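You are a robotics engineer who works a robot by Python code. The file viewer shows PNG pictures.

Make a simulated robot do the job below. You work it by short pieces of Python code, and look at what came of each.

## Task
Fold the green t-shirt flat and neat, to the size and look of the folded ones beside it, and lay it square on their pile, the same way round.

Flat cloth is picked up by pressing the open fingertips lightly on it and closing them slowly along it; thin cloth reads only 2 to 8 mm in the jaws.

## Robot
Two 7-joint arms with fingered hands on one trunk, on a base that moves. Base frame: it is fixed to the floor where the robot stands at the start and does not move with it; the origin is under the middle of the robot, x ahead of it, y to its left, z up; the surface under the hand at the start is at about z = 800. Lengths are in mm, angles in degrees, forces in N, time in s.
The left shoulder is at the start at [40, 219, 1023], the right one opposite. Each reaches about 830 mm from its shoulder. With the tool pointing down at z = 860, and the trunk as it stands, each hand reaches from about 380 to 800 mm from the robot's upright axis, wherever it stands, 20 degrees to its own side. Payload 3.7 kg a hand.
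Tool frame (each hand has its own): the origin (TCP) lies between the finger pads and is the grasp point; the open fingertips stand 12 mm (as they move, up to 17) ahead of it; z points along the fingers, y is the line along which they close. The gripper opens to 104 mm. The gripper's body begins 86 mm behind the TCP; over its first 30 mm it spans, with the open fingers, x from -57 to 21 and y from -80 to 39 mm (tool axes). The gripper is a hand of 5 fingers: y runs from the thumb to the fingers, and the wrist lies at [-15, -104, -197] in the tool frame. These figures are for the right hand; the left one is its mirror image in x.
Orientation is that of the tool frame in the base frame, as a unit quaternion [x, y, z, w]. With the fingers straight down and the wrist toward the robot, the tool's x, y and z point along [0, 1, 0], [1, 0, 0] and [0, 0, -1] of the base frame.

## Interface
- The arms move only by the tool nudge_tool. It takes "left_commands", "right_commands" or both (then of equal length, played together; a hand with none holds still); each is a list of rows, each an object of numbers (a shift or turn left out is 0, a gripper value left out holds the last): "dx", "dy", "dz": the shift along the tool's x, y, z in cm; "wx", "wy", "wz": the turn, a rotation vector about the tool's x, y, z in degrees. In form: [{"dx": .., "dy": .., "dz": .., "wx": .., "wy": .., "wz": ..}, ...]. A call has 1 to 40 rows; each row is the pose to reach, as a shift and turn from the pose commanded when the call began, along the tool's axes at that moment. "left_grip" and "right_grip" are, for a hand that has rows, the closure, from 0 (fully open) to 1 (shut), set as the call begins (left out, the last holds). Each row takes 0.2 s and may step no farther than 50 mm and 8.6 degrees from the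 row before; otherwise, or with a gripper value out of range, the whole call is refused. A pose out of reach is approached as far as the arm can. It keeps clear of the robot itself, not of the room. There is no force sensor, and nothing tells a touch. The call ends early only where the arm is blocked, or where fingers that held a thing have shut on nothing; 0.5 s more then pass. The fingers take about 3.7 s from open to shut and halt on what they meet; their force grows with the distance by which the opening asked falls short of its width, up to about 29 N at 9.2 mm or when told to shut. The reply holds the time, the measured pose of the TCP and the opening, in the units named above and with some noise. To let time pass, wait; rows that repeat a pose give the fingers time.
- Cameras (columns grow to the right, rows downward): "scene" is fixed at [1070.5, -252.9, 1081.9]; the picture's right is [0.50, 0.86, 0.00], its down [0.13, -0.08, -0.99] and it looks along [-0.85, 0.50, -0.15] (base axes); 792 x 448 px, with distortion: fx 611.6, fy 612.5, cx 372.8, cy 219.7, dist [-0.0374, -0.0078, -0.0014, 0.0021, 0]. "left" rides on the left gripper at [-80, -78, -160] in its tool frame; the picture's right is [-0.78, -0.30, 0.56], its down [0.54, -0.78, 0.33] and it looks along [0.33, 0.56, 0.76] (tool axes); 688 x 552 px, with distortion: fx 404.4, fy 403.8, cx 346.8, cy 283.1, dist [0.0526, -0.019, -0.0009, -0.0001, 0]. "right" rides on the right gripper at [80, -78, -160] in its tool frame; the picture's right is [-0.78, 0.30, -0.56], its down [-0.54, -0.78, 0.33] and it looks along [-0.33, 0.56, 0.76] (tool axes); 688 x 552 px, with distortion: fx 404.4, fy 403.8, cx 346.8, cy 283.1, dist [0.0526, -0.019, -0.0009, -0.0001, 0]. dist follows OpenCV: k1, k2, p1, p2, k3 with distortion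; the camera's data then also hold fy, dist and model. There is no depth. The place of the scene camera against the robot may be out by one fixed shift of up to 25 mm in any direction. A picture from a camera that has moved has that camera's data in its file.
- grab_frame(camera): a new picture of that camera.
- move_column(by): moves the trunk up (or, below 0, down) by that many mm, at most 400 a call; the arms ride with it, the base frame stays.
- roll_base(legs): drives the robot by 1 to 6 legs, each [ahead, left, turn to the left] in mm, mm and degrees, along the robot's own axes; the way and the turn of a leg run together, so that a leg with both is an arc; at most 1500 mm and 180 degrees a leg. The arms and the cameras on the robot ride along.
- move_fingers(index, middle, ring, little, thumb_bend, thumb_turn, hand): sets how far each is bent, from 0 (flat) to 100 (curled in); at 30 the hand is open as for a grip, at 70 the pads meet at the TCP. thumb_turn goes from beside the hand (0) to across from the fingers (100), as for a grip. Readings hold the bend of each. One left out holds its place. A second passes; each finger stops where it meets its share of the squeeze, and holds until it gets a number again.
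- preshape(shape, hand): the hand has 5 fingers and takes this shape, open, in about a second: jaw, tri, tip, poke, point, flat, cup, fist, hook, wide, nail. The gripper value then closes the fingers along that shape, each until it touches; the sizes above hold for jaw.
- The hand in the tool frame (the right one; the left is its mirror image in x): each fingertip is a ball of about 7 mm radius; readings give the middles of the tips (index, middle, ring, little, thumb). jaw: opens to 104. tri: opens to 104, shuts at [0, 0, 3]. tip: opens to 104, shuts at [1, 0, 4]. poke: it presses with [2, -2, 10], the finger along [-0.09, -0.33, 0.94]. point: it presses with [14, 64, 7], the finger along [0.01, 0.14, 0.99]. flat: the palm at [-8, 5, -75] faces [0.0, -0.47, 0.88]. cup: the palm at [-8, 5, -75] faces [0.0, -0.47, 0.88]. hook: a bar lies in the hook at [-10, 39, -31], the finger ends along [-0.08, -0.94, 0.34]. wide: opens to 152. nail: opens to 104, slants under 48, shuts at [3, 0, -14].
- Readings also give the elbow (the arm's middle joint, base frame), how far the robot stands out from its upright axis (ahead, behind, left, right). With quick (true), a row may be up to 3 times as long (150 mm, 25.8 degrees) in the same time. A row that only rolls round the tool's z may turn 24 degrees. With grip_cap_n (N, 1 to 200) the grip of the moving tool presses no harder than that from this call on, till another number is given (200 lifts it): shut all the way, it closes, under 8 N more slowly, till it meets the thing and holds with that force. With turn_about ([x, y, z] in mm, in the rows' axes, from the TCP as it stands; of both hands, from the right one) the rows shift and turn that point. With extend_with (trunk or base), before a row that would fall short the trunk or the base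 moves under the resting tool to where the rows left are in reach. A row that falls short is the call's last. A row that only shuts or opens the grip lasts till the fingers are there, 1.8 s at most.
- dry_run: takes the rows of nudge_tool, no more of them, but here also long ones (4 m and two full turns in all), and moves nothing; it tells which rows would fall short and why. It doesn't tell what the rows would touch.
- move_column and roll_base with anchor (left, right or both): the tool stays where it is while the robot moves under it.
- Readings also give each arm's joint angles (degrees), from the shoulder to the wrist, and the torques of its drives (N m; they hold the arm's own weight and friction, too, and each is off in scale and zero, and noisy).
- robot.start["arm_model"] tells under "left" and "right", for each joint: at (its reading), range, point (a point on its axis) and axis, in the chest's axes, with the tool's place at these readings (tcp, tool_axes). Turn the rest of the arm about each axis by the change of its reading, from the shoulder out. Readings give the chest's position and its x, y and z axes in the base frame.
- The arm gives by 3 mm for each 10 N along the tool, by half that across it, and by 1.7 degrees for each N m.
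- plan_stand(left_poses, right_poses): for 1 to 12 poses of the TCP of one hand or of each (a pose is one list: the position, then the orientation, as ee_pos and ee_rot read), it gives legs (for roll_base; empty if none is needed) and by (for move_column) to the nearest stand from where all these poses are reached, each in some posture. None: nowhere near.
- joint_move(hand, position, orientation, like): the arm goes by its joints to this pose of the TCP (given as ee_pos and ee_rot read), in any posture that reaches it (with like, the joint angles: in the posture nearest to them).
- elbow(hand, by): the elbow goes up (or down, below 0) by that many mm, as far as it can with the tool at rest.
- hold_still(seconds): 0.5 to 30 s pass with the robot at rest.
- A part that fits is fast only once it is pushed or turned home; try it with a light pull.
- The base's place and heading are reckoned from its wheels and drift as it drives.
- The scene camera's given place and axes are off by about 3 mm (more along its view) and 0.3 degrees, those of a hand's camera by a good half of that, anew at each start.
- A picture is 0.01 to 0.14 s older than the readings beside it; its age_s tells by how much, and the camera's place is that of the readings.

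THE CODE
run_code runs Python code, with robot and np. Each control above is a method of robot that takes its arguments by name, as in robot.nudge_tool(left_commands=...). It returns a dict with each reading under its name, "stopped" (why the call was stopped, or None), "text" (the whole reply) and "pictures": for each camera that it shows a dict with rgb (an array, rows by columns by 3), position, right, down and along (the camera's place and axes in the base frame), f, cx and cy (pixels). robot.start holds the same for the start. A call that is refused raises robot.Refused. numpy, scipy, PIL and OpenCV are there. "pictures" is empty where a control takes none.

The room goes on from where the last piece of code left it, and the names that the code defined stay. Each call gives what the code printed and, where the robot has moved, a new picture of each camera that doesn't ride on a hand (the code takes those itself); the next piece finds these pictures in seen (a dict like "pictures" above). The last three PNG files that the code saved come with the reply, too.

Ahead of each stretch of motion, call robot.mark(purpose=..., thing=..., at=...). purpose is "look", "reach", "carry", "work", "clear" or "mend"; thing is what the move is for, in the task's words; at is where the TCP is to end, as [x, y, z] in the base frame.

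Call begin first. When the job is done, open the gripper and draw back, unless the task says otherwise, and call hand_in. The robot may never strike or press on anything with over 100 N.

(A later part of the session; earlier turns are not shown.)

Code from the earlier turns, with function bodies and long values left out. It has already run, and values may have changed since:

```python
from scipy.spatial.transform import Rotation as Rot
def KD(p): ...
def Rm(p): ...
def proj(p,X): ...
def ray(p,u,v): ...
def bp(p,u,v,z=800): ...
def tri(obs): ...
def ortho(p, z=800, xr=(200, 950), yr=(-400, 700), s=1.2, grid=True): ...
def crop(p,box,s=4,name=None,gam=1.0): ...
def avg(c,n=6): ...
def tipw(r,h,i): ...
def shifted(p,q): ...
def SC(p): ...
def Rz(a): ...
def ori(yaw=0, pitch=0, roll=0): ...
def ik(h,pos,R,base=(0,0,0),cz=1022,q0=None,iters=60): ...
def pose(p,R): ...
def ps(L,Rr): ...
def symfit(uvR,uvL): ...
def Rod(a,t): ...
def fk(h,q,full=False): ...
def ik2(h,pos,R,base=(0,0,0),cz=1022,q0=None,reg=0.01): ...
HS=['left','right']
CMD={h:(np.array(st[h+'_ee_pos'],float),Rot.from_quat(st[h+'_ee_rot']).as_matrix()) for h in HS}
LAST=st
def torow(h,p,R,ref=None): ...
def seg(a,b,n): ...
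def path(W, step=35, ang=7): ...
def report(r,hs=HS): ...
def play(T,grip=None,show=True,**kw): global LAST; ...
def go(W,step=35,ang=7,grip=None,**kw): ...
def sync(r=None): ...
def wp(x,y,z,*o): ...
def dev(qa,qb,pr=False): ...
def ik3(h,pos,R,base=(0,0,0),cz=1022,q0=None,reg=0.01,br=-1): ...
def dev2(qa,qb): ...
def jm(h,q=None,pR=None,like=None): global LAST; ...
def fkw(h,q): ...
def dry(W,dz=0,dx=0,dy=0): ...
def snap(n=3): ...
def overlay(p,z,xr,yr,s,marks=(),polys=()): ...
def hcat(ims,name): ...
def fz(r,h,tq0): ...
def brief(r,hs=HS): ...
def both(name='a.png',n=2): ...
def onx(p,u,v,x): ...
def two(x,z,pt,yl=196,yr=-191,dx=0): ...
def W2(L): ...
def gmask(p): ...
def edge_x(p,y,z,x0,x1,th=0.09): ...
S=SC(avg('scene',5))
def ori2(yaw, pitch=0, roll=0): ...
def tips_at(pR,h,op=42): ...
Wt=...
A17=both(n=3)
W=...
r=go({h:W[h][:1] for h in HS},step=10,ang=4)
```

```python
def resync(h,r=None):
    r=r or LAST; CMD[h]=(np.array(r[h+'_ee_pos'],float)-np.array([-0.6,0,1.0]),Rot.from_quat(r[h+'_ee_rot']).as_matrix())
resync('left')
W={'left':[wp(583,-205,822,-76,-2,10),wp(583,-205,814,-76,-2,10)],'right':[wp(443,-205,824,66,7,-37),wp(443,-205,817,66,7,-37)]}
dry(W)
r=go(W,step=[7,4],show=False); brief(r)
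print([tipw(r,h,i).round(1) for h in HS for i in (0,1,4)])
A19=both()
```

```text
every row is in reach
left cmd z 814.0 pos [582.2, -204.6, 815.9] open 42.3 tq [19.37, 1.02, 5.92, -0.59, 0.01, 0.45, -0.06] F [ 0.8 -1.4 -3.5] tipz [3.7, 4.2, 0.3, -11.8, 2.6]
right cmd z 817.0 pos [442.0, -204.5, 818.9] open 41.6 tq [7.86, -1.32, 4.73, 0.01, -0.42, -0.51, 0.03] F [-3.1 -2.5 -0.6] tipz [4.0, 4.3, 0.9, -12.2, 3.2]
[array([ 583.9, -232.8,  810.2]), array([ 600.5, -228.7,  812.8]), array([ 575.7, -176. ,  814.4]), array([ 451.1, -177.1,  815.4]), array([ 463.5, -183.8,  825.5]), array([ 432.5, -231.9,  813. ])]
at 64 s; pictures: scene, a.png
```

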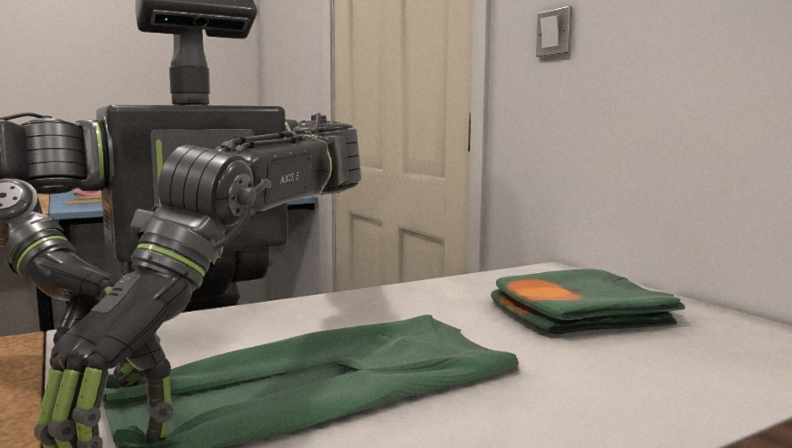

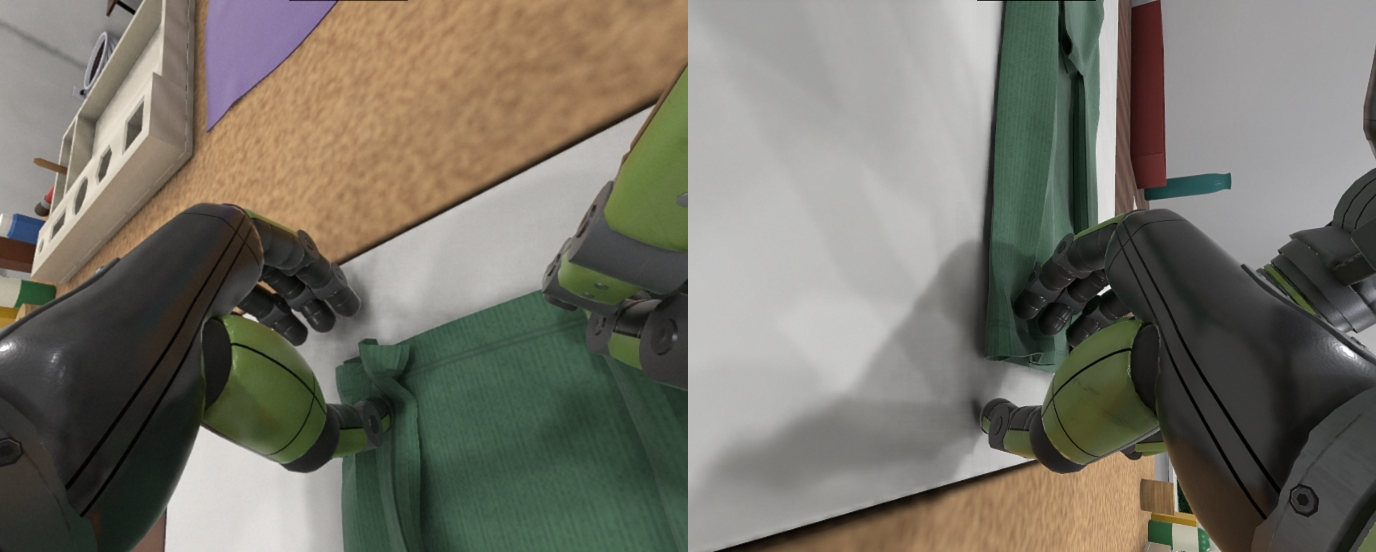

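```python
r=go({'left':[wp(583,-205,811,-76,-2,10)],'right':[wp(443,-205,813.5,66,7,-37)]},step=4,show=False); brief(r)
r=play({h:[CMD[h]]*9 for h in HS},grip=1.0,show=False); brief(r); report(r)
A20=both()
robot.mark(purpose='work',thing='green t-shirt: fold the hem up to the collar',at=[580,195,835])
r=go({'left':[wp(583,-203,828,-76,-1,10),wp(583,-185,875,-78,0,10)],'right':[wp(443,-203,831,66,5,-37),wp(443,-185,878,66,0,-37)]},step=[9,17])
A21=both('b.png')
```

```text
left cmd z 811.0 pos [582.1, -205.1, 815.0] open 42.5 tq [17.54, 0.68, 4.74, -0.31, -0.11, 0.29, -0.06] F [ 1.2 -2.1 -7.3] tipz [3.7, 4.2, 0.3, -11.8, 2.6]
right cmd z 813.5 pos [440.8, -204.3, 817.6] open 40.3 tq [5.82, -1.91, 3.24, -0.35, -0.05, -0.39, 0.13] F [-0.6 -0.6 -6.6] tipz [5.2, 4.3, 0.9, -12.2, 2.8]
left cmd z 811.0 pos [581.6, -204.7, 814.7] open 0.0 tq [17.45, 0.72, 5.05, -0.47, -0.09, 0.53, -0.04] F [ 2.3 -3.  -7.7] tipz [3.0, 4.0, -0.1, -12.4, 2.9]
right cmd z 813.5 pos [442.3, -204.4, 818.9] open 0.0 tq [5.46, -1.52, 2.22, 0.42, 0.38, -0.04, 0.08] F [-4.7 -2.4 -6.1] tipz [4.5, 0.0, -0.3, -11.9, -2.4]
t 68.9 stopped None chest [0.5, -1.6, 1022.6] out [640.0, 420.0, 290.0, 590.0]
left [581.6, -204.7, 814.7] err [-1.4  0.3  3.7] [ 0.  -0.1  0.1] open 0.0 elbow [333.1, 95.9, 1025.1]
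   q [90.8, -19.1, -95.1, 30.6, 104.4, -52.6, -33.2] tq [17.45, 0.72, 5.05, -0.47, -0.09, 0.53, -0.04]
   tips [[-6.0, 0.9, 3.0], [9.3, 2.9, 4.0], [27.3, -0.2, -0.1], [42.6, 1.2, -12.4], [2.1, -12.3, 2.9]]
right [442.3, -204.4, 818.9] err [-0.7  0.6  5.4] [ 0.3 -0.3  0.2] open 0.0 elbow [146.9, -518.1, 1043.9]
   q [106.2, 73.1, -120.7, 136.5, -148.3, 35.4, -162.3] tq [5.46, -1.52, 2.22, 0.42, 0.38, -0.04, 0.08]
   tips [[7.9, 18.0, 4.5], [-10.6, -6.4, 0.0], [-27.6, 2.3, -0.3], [-43.2, 4.0, -11.9], [-0.1, 12.9, -2.4]]
t 70.5 stopped None chest [1.9, -2.2, 1023.4] out [640.0, 410.0, 280.0, 570.0]
left [582.1, -184.6, 875.6] err [-0.9  0.4  0.6] [ 0.1 -0.1 -0. ] open 0.0 elbow [345.0, 134.0, 1056.0]
   q [96.1, -11.9, -90.9, 40.3, 104.7, -56.0, -31.7] tq [20.91, 1.55, 8.13, -0.72, 0.08, 0.59, -0.06]
   tips [[-6.0, 0.9, 3.0], [11.2, 3.6, 3.7], [27.3, -0.2, -0.1], [42.6, 1.2, -12.4], [2.1, -12.3, 2.9]]
right [441.9, -185.4, 879.0] err [-1.1 -0.4  1. ] [-0.1  0.2 -0. ] open 0.0 elbow [177.0, -497.1, 1095.0]
   q [120.7, 64.2, -118.7, 137.0, -125.2, 47.5, -169.3] tq [9.27, -2.55, 5.71, -1.76, -0.74, -0.75, 0.07]
   tips [[7.9, 17.5, 2.8], [-9.6, -7.9, -0.6], [-27.6, 2.3, -0.3], [-43.2, 4.0, -11.9], [1.3, 12.2, -1.6]]
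at 71 s; pictures: scene, a.png, b.png
```

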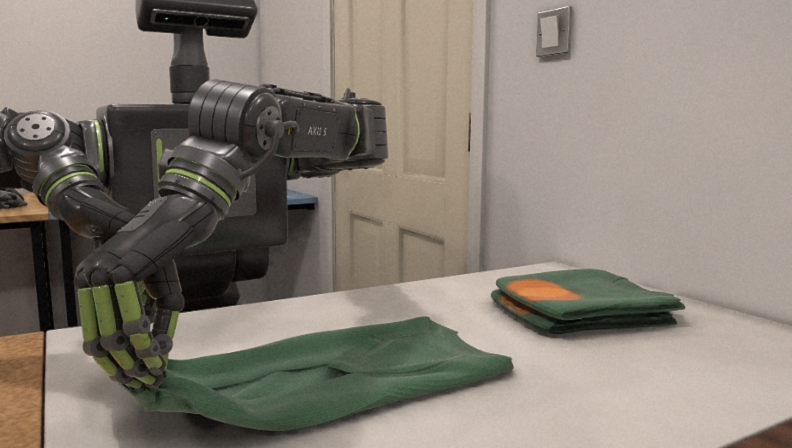

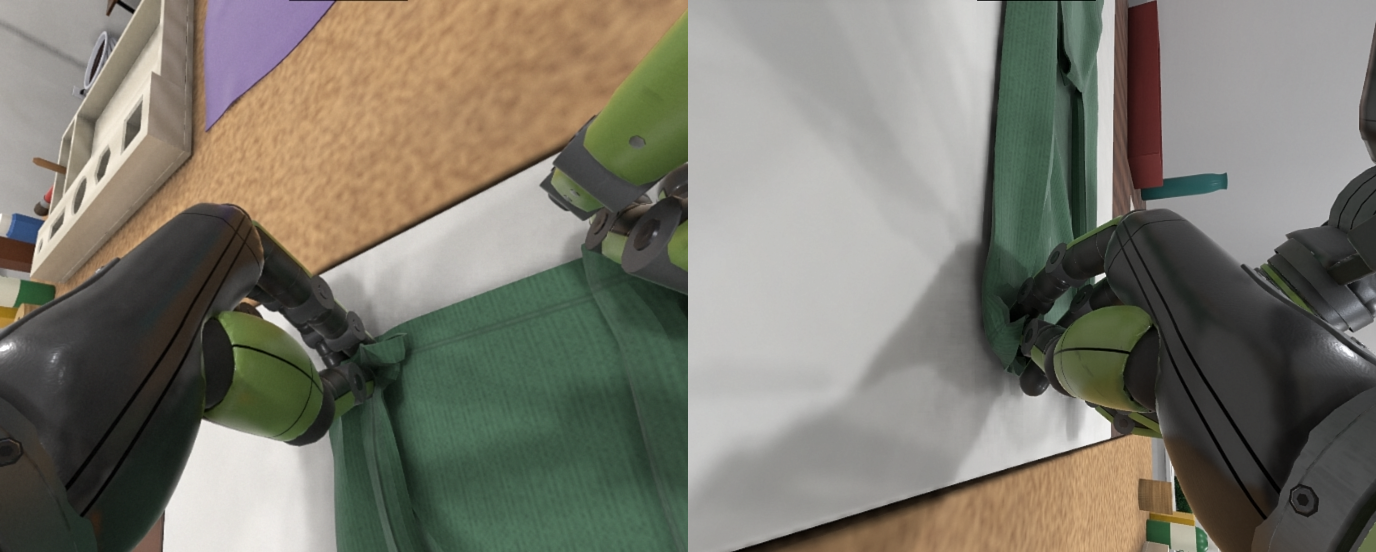

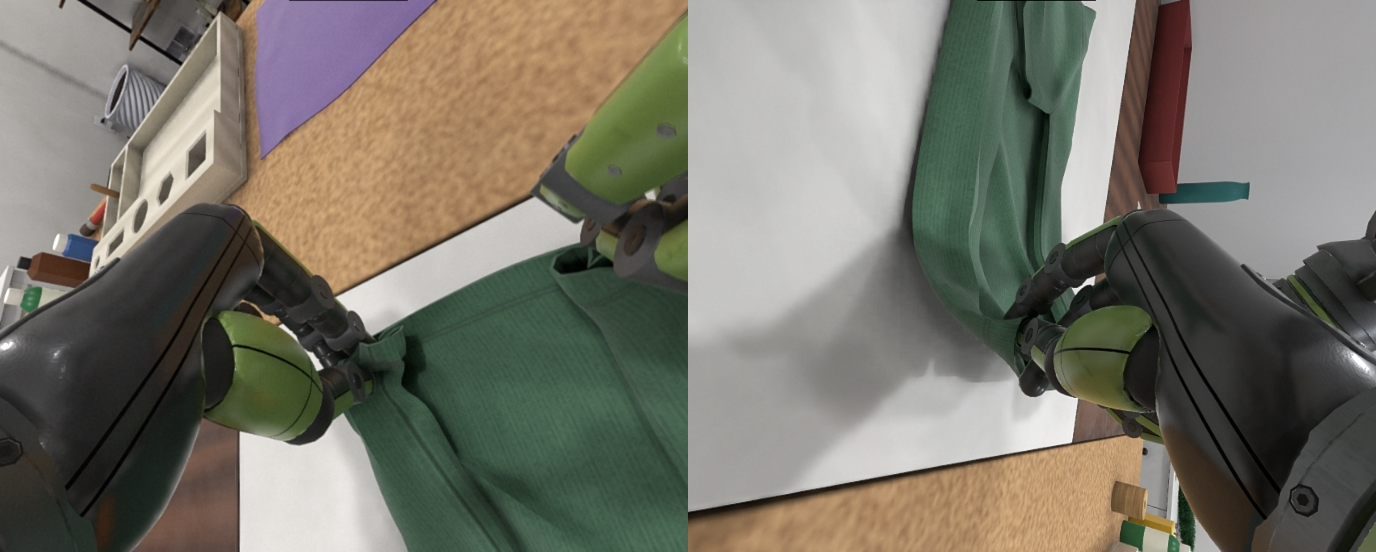

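```python
S2=S; S=SC(avg('scene',5))
crop(S,(70,300,330,448),5,'a.png',0.6)
hcat([overlay(p,808,(360,660),(-100,280),2) for p in [S2,S]],'b.png')
hcat([crop(A21['left'],(300,200,688,480),2.4,None,0.7),crop(A21['right'],(220,220,420,430),3.2,None,0.7)],'c.png')
```

```text
at 71 s; pictures: a.png, b.png, c.png
```

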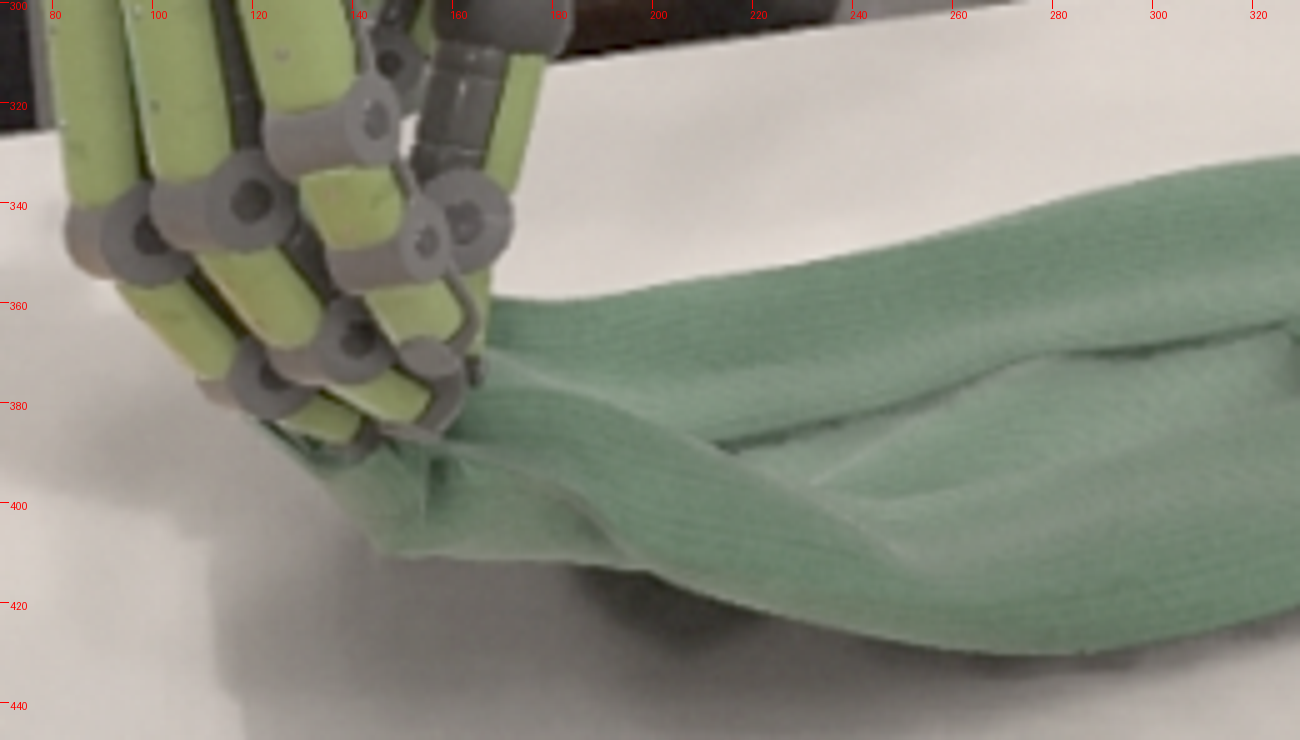

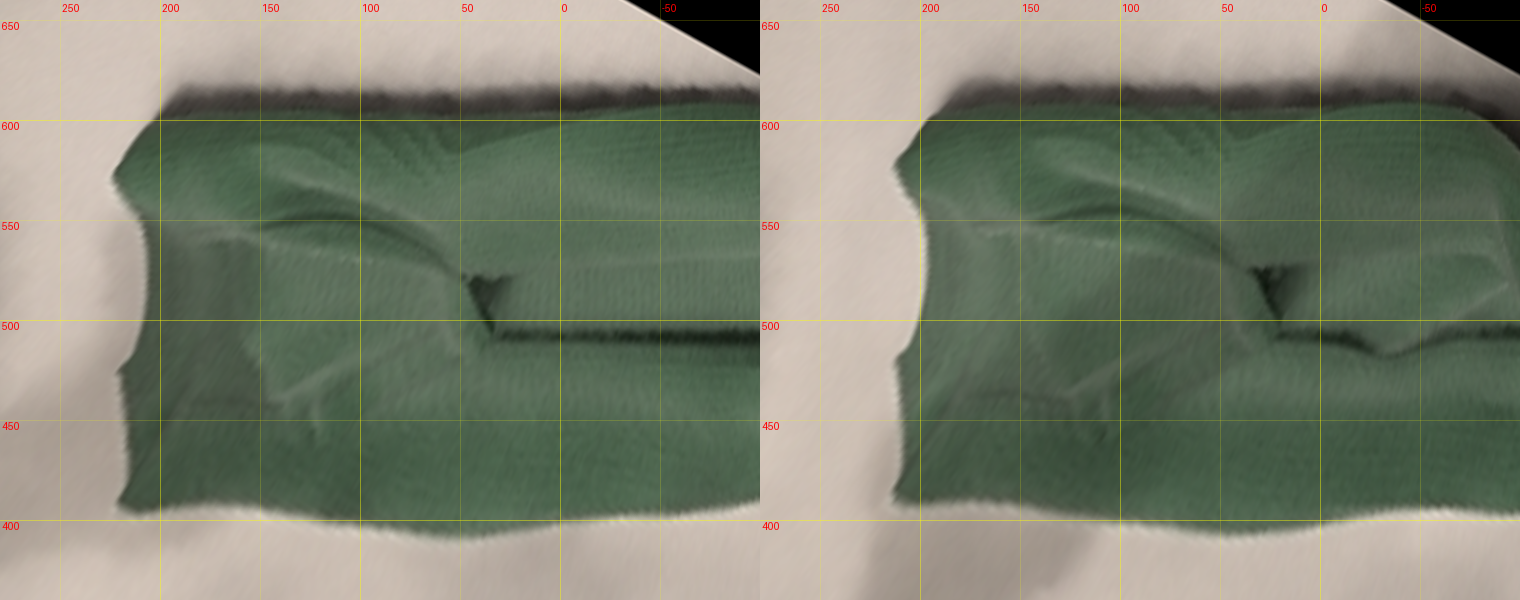

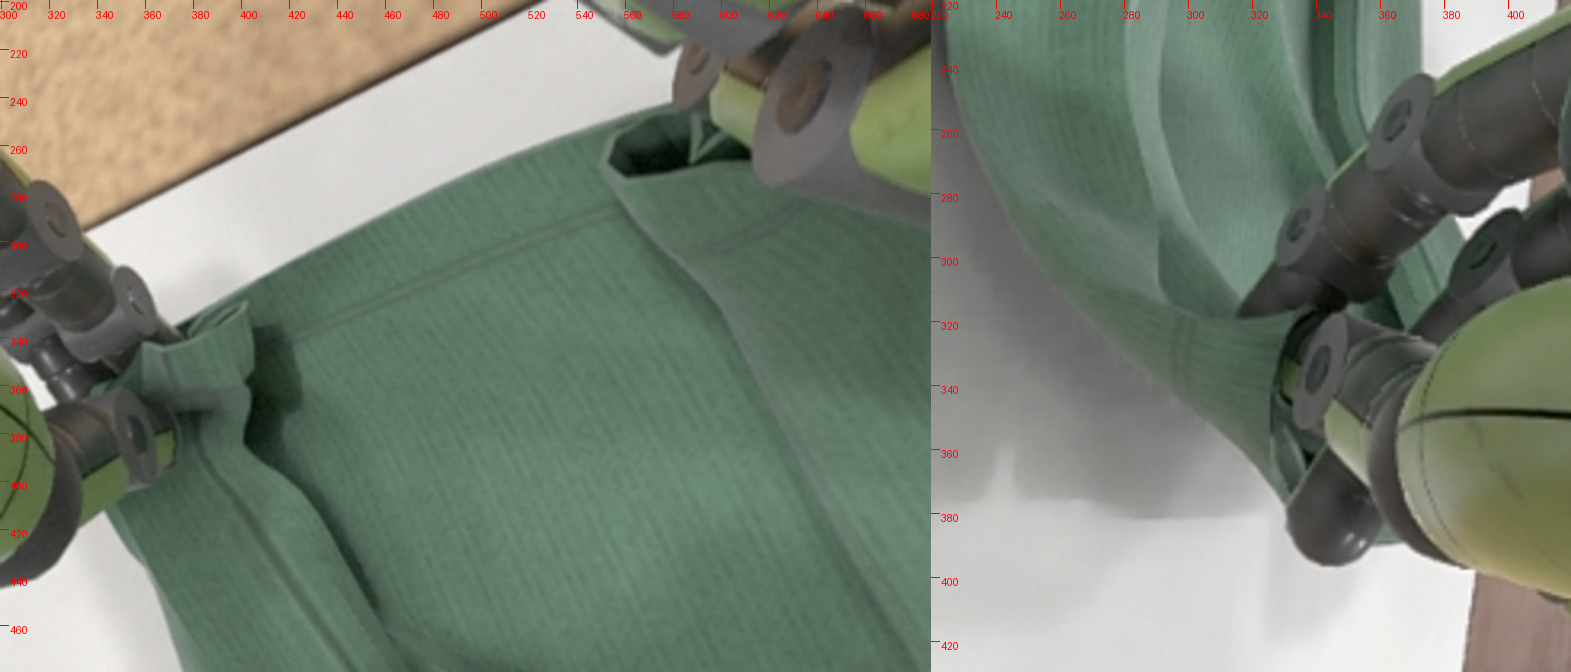

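```python
W={'left':[wp(584,-126,950,-82,3,9),wp(584,-60,988,-85,6,8),wp(584,12,1000,-88,10,7),wp(584,85,986,-90,14,6),wp(584,143,945,-90,19,5),wp(584,180,890,-90,23,5),wp(584,190,862,-90,25,5)],
   'right':[wp(444,-136,953,67,-1,-38),wp(444,-72,991,68,-2,-38),wp(444,0,1003,71,-4,-38),wp(444,73,989,74,-7,-37),wp(445,131,948,76,-9,-36),wp(445,168,893,78,-11,-35),wp(445,178,865,78,-12,-35)]}
def ok(W):
    t=robot.dry_run(**{h+'_commands':[torow(h,p,R) for p,R in W[h]] for h in W})['text']
    good='every row is in reach' in t
    if not good: print('\n'.join(l[:220] for l in t.split('\n') if 'fingertips' not in l))
    return good
if ok(W):
    r=go(W,step=[26,26,26,26,24,20,14])
    A22=both(n=3)
    S=SC(avg('scene',5)); crop(S,(240,230,600,448),4,'b.png',0.65)
    hcat([overlay(A22['left'],820,(380,660),(-50,280),2.4),overlay(A22['right'],812,(380,660),(-50,280),2.4)],'c.png')
```

```text
t 76.4 stopped None chest [2.3, 2.1, 1022.4] out [640.0, 420.0, 480.0, 280.0]
left [582.9, 189.9, 862.3] err [-1.1 -0.1  0.3] [ 0.  -0.4  0. ] open 0.0 elbow [289.0, 412.0, 976.3]
   q [77.7, 40.6, -68.4, 55.8, 134.4, -77.5, -82.2] tq [18.82, 1.81, 9.5, 0.84, 0.62, 0.36, -0.02]
   tips [[-6.2, 0.4, 3.2], [11.2, 3.6, 3.7], [27.3, -0.2, -0.1], [42.6, 1.2, -12.4], [2.0, -10.7, 1.9]]
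right [444.8, 178.1, 865.0] err [-0.2  0.1  0. ] [-0.1 -0.2 -0.1] open 0.0 elbow [344.0, -157.9, 1092.9]
   q [103.4, -7.4, -96.6, 91.1, -116.2, 67.2, -165.2] tq [14.17, 2.78, 6.41, -1.59, -0.86, -0.48, 0.08]
   tips [[7.9, 17.5, 2.8], [-9.6, -7.9, -0.6], [-27.6, 2.3, -0.3], [-43.2, 4.0, -11.9], [-0.4, 12.4, -3.7]]
at 76 s; pictures: scene, a.png, b.png, c.png
```

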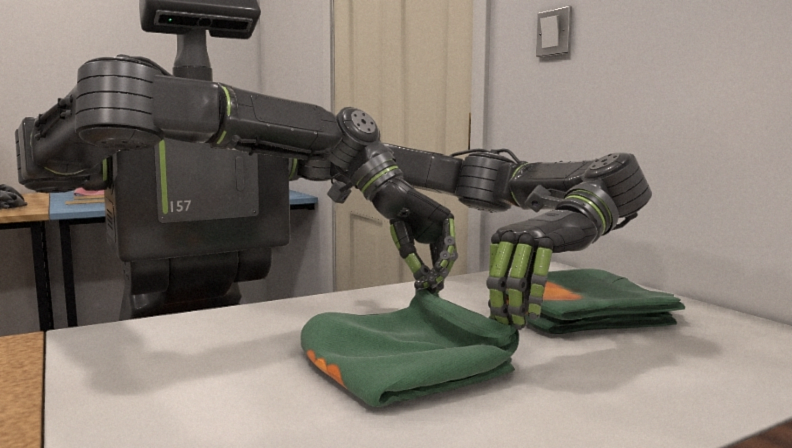

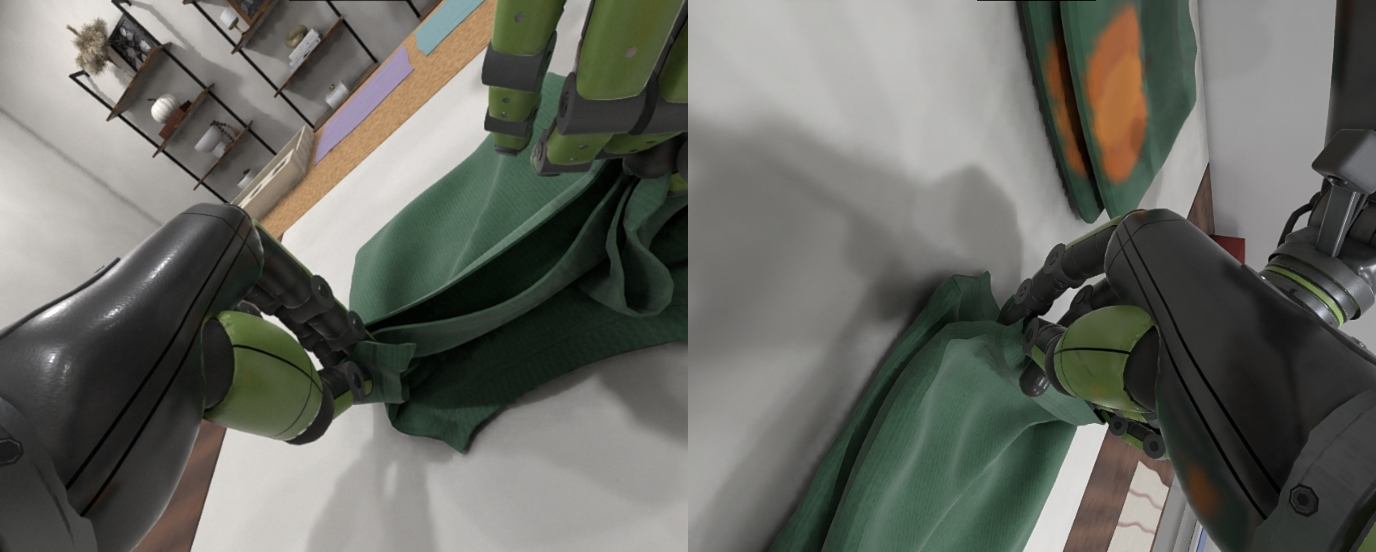

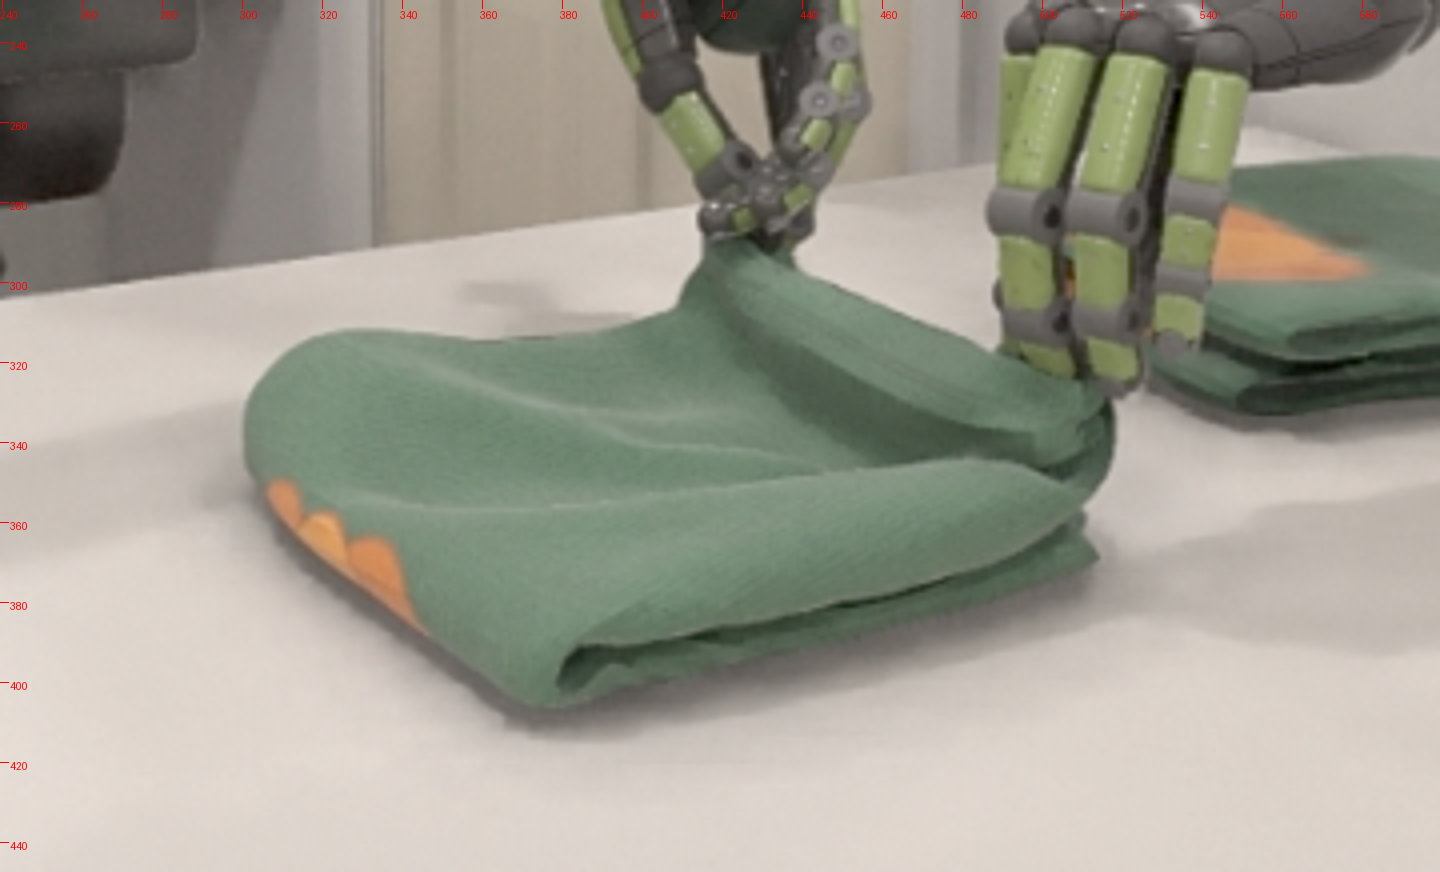

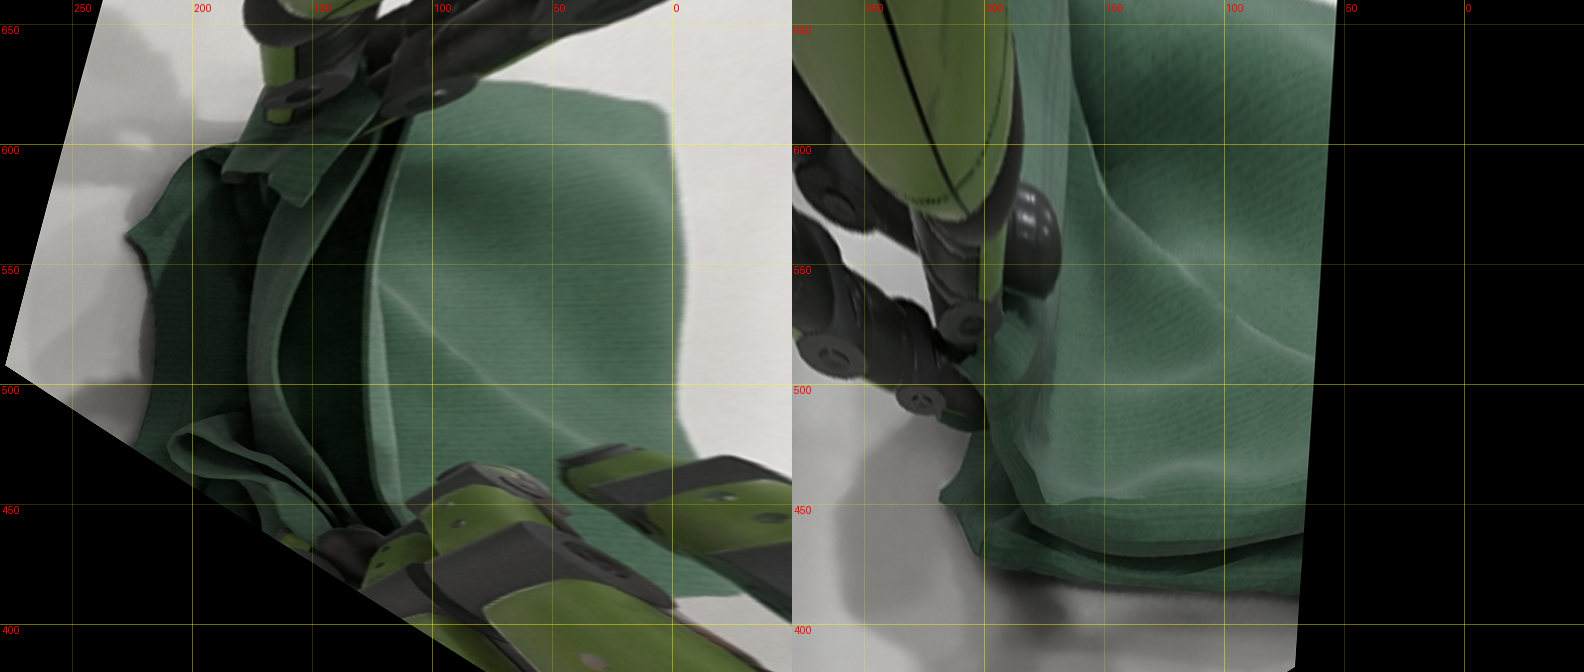

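```python
print('far fold corner',[onx(S,365,402,x) for x in (595,605)],onx(S,376,406,603),onx(S,376,383,598))
print('near fold',[onx(S,300.5,338,x) for x in (420,430,445)],onx(S,328,312,425),onx(S,328,312,440))
print('pumpkin edge',[bp(S,322,372,z).round() for z in (803,808,812)])
print('collar corner',bp(S,514,369,803).round())
print(tri([(S,365,395),(A22['left'],356,256)]))
hcat([overlay(A22['left'],z,(380,660),(-50,280),2.2) for z in (803,835)],'c.png')
```

```text
far fold corner [array([595.,  13., 809.]), array([605.,   8., 815.])] [603.  21. 807.] [598.  24. 828.]
near fold [array([420.,  22., 815.]), array([430.,  18., 819.]), array([445.,  11., 825.])] [425.  57. 843.] [440.  49. 849.]
pumpkin edge [array([498.,  13., 803.]), array([509.,   9., 808.]), array([517.,   5., 812.])]
collar corner [597. 202. 803.]
(array([613.8119283 ,   7.15983891, 822.39938954]), [array([4.1, 3.6]), array([ 0.2, -5.5])])
at 76 s; pictures: c.png
```

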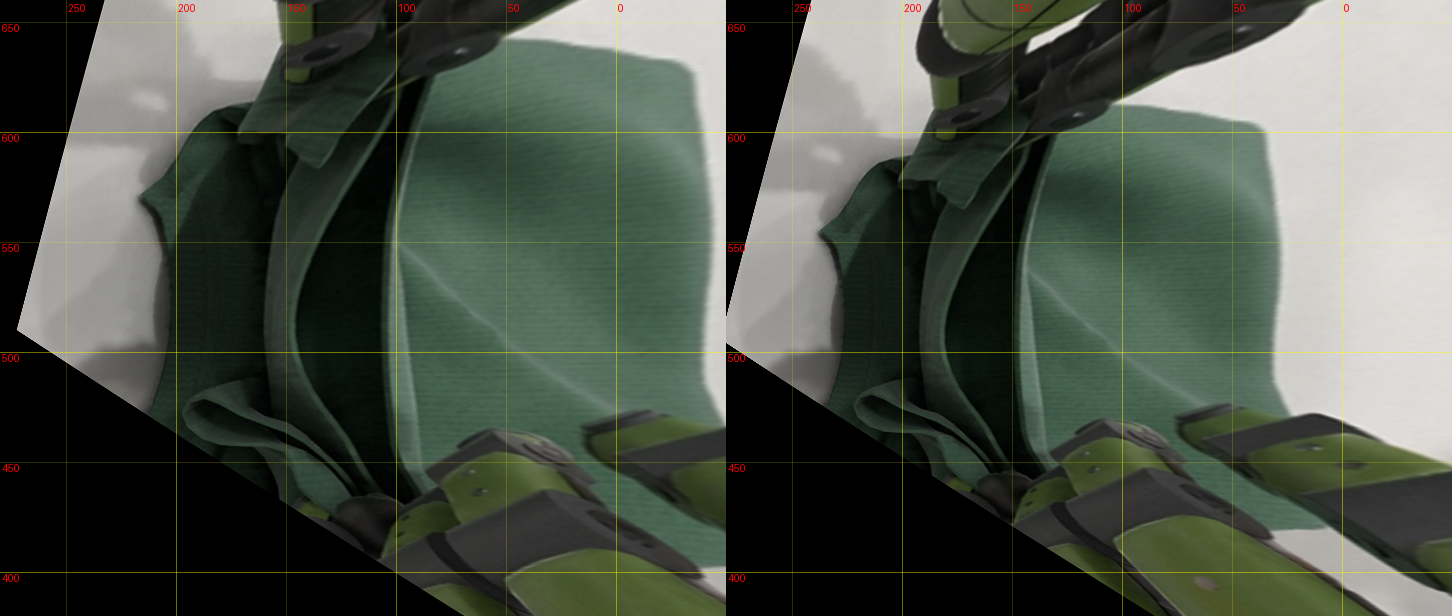

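```python
W={'left':[wp(584,197,848,-90,31,4),wp(584,203,836,-90,35,3)],'right':[wp(445,185,851,78,-16,-35),wp(445,191,838,78,-19,-35)]}
W2_={'left':[wp(584,204,837,-90,35,3),wp(584,207,839,-90,35,3),wp(584,212,842,-90,34,3),wp(584,218,846,-90,32,3),wp(584,240,866,-90,25,3),wp(584,245,905,-90,15,3)],
     'right':[wp(445,192,839,78,-19,-35),wp(444,195,841,78,-19,-35),wp(443,200,845,78,-18,-35),wp(441,206,850,78,-17,-35),wp(432,222,872,76,-12,-35),wp(420,205,915,70,-5,-33)]}
if ok({h:W[h]+W2_[h] for h in HS}):
    r=go(W,step=8)
    A23=both(n=2); S=SC(avg('scene',3)); crop(S,(240,230,600,448),4,'b.png',0.65)
```

```text
t 77.7 stopped None chest [2.3, 2.5, 1022.5] out [640.0, 410.0, 470.0, 280.0]
left [583.2, 202.9, 836.2] err [-0.8 -0.1  0.2] [-0.3 -0.3  0.2] open 0.0 elbow [291.1, 399.0, 949.0]
   q [71.6, 37.7, -63.9, 44.4, 141.8, -83.9, -91.4] tq [20.03, 2.76, 8.84, 1.83, 0.88, 0.11, -0.09]
   tips [[-5.8, 1.2, 3.6], [11.4, 3.9, 5.4], [27.3, -0.2, -0.1], [42.6, 1.2, -12.4], [2.5, -11.6, 3.6]]
right [444.2, 190.8, 838.3] err [-0.8 -0.2  0.3] [-0.1 -0.1 -0.2] open 0.0 elbow [340.0, -124.1, 1069.0]
   q [99.2, -13.9, -96.6, 82.3, -114.9, 72.1, -171.9] tq [14.77, 2.74, 6.77, -1.48, -0.8, -0.34, 0.12]
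   tips [[7.9, 17.5, 2.8], [-9.6, -7.9, -0.6], [-27.6, 2.3, -0.3], [-43.2, 4.0, -11.9], [0.0, 14.0, -2.4]]
at 78 s; pictures: scene, a.png, b.png
```

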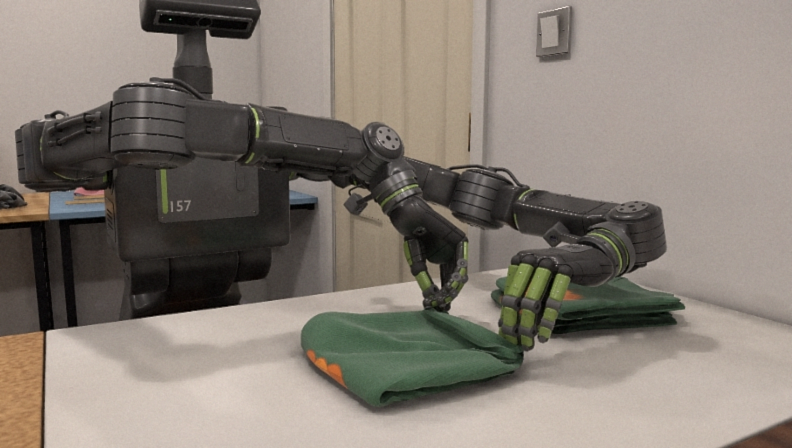

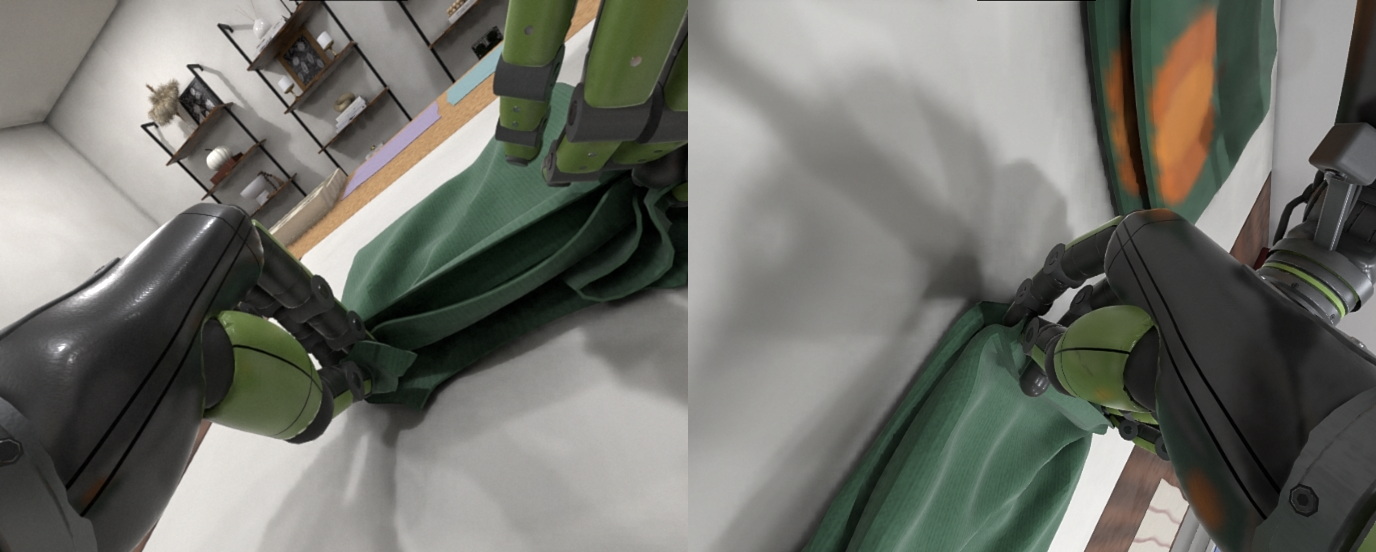

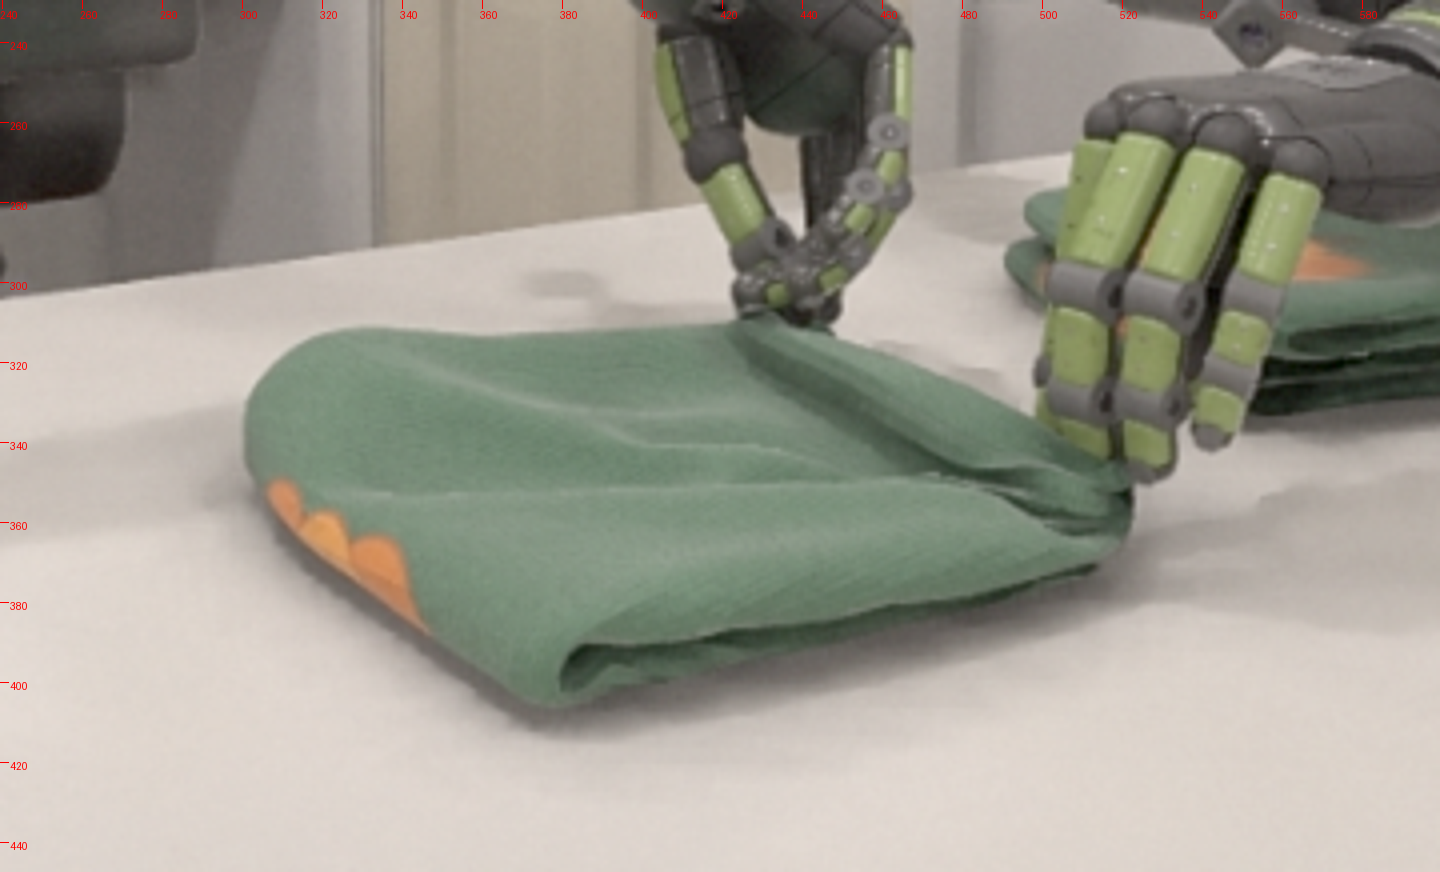

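```python
robot.mark(purpose='clear',thing='green t-shirt, cross fold',at=[584,245,905])
W2_['right']=[wp(445,192,839,77,-18,-35),wp(444,195,841,76,-17,-35),wp(443,200,845,76,-16,-35),wp(441,206,850,75,-15,-35),wp(432,222,872,73,-11,-35),wp(420,205,915,68,-5,-33)]
if ok(W2_):
    r=go(W2_,step=[8,8,8,8,11,16],grip=0.6)
    A24=both(n=3); S=SC(avg('scene',5)); crop(S,(240,230,600,448),4,'b.png',0.65)
```

```text
t 80.5 stopped None chest [2.0, 2.1, 1022.2] out [640.0, 420.0, 480.0, 280.0]
left [582.5, 245.6, 905.4] err [-1.5  0.6  0.4] [-0.3  0.   0.2] open 42.1 elbow [296.1, 407.9, 1019.0]
   q [87.9, 39.9, -72.1, 47.5, 128.7, -89.3, -79.3] tq [19.93, 0.85, 8.28, 0.61, 0.63, 0.2, -0.03]
   tips [[-6.3, 28.1, 4.1], [11.7, 27.8, 4.2], [26.6, 28.2, -0.1], [43.5, 29.9, -12.0], [0.1, -28.8, 2.6]]
right [418.9, 205.7, 915.3] err [-1.1  0.7  0.3] [-0.  -0.2  0.1] open 40.9 elbow [335.0, -133.9, 1104.1]
   q [105.4, -11.9, -89.0, 89.9, -118.1, 76.4, -152.7] tq [14.18, 2.86, 6.49, -1.97, -0.95, -0.28, 0.09]
   tips [[6.0, 27.9, 3.8], [-11.2, 26.7, 3.7], [-28.2, 28.0, 0.1], [-43.0, 29.7, -11.7], [0.6, -29.1, 2.5]]
at 80 s; pictures: scene, a.png, b.png
```

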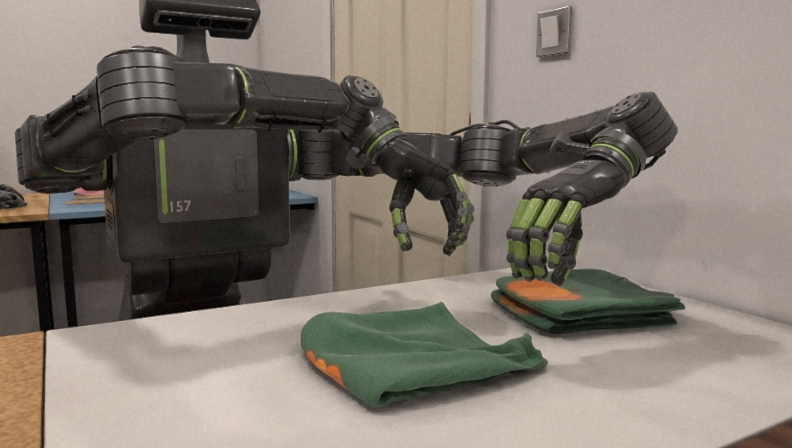

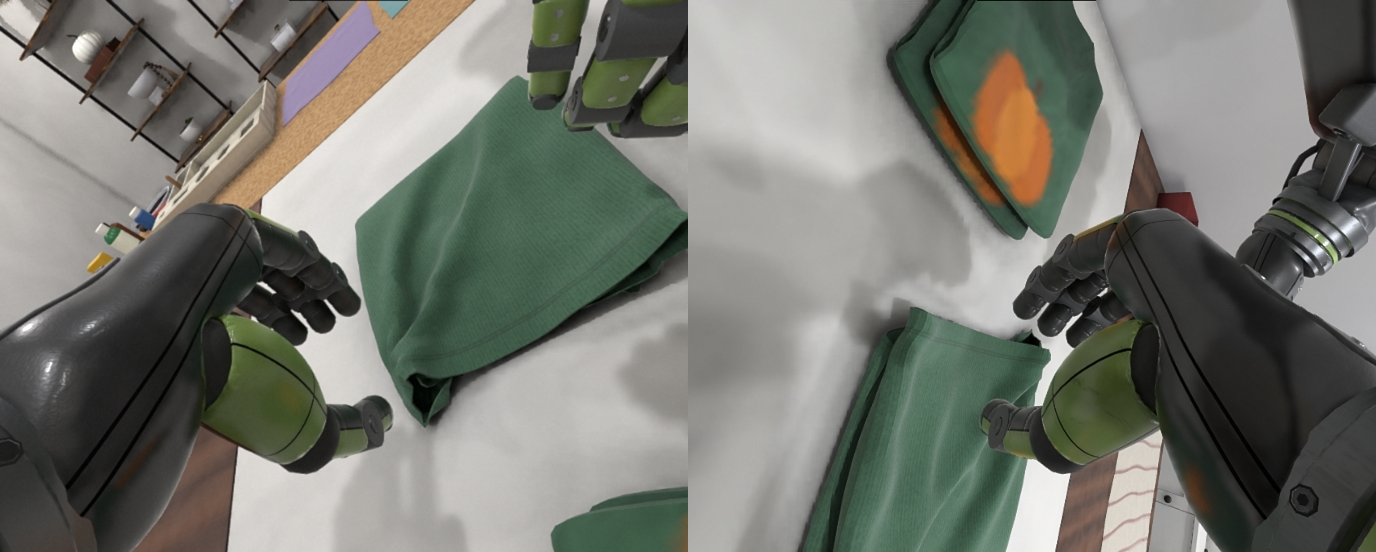

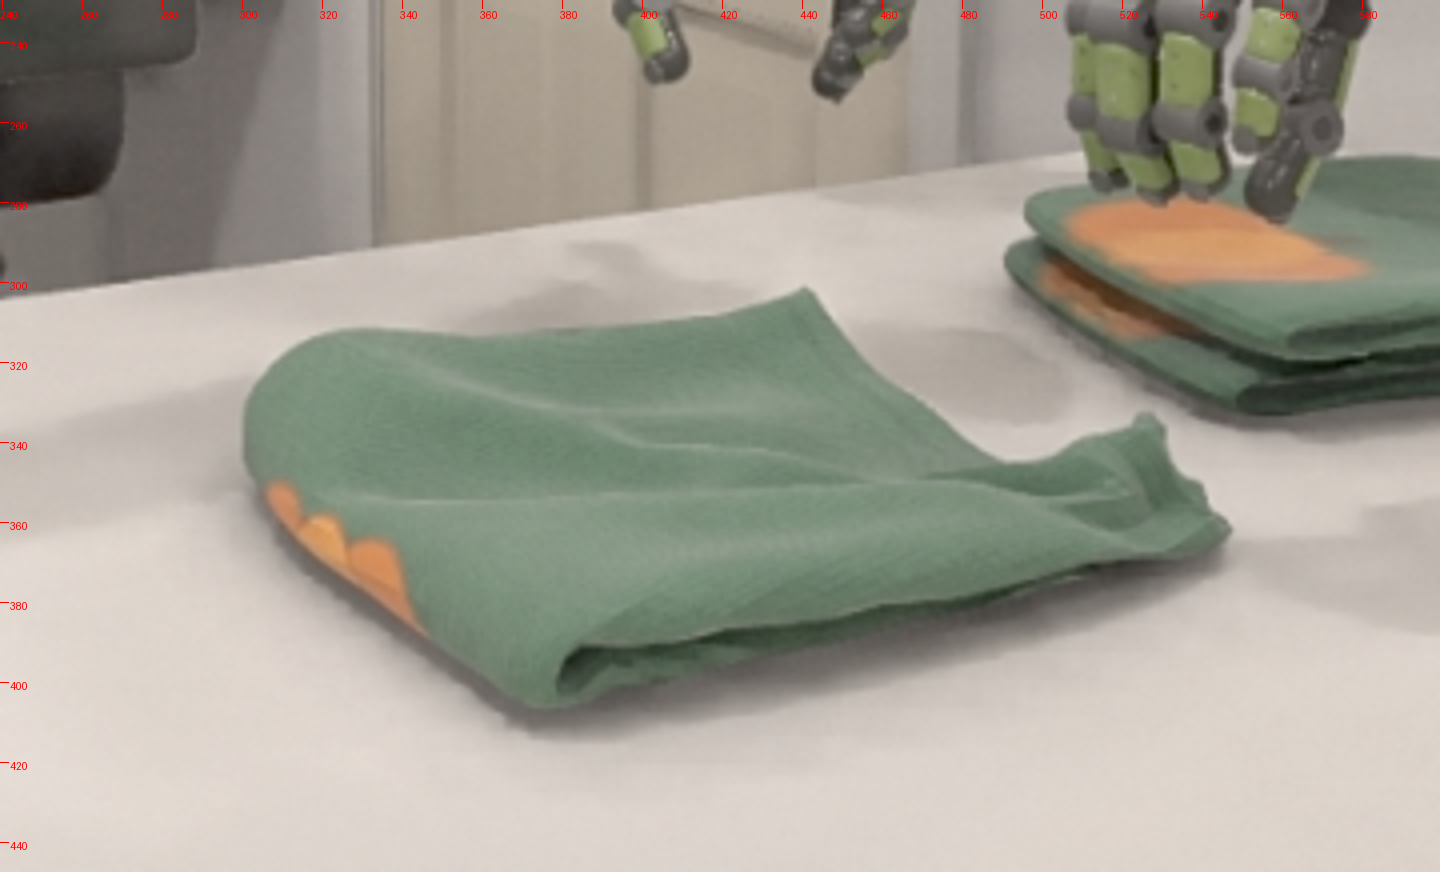

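```python
print('hem near',tri([(S,440.5,301),(A24['right'],224,307)]))
print('hem far',tri([(S,547,361),(A24['left'],425,427)]))
print('hem far bump',tri([(S,526,332),(A24['left'],413,373)]))
hcat([overlay(A24['left'],828,(380,660),(-30,280),2.4),overlay(A24['right'],828,(380,660),(-30,280),2.4)],'a.png')
hcat([overlay(A24['right'],z,(340,640),(280,600),2.4) for z in (812,836)],'b.png')
crop(A24['right'],(180,0,440,260),4,'c.png',0.7)
```

```text
hem near (array([423.71425124, 223.68351324, 830.02153716]), [array([-1.7,  0.9]), array([ 3.8, -2.7])])
hem far (array([606.40580413, 239.69324038, 808.13738293]), [array([-1.4, -0.2]), array([-0.9,  2.2])])
hem far bump (array([588.42636665, 222.84845153, 840.02697034]), [array([-1.4, -0.3]), array([-0.9,  2.5])])
at 80 s; pictures: a.png, b.png, c.png
```

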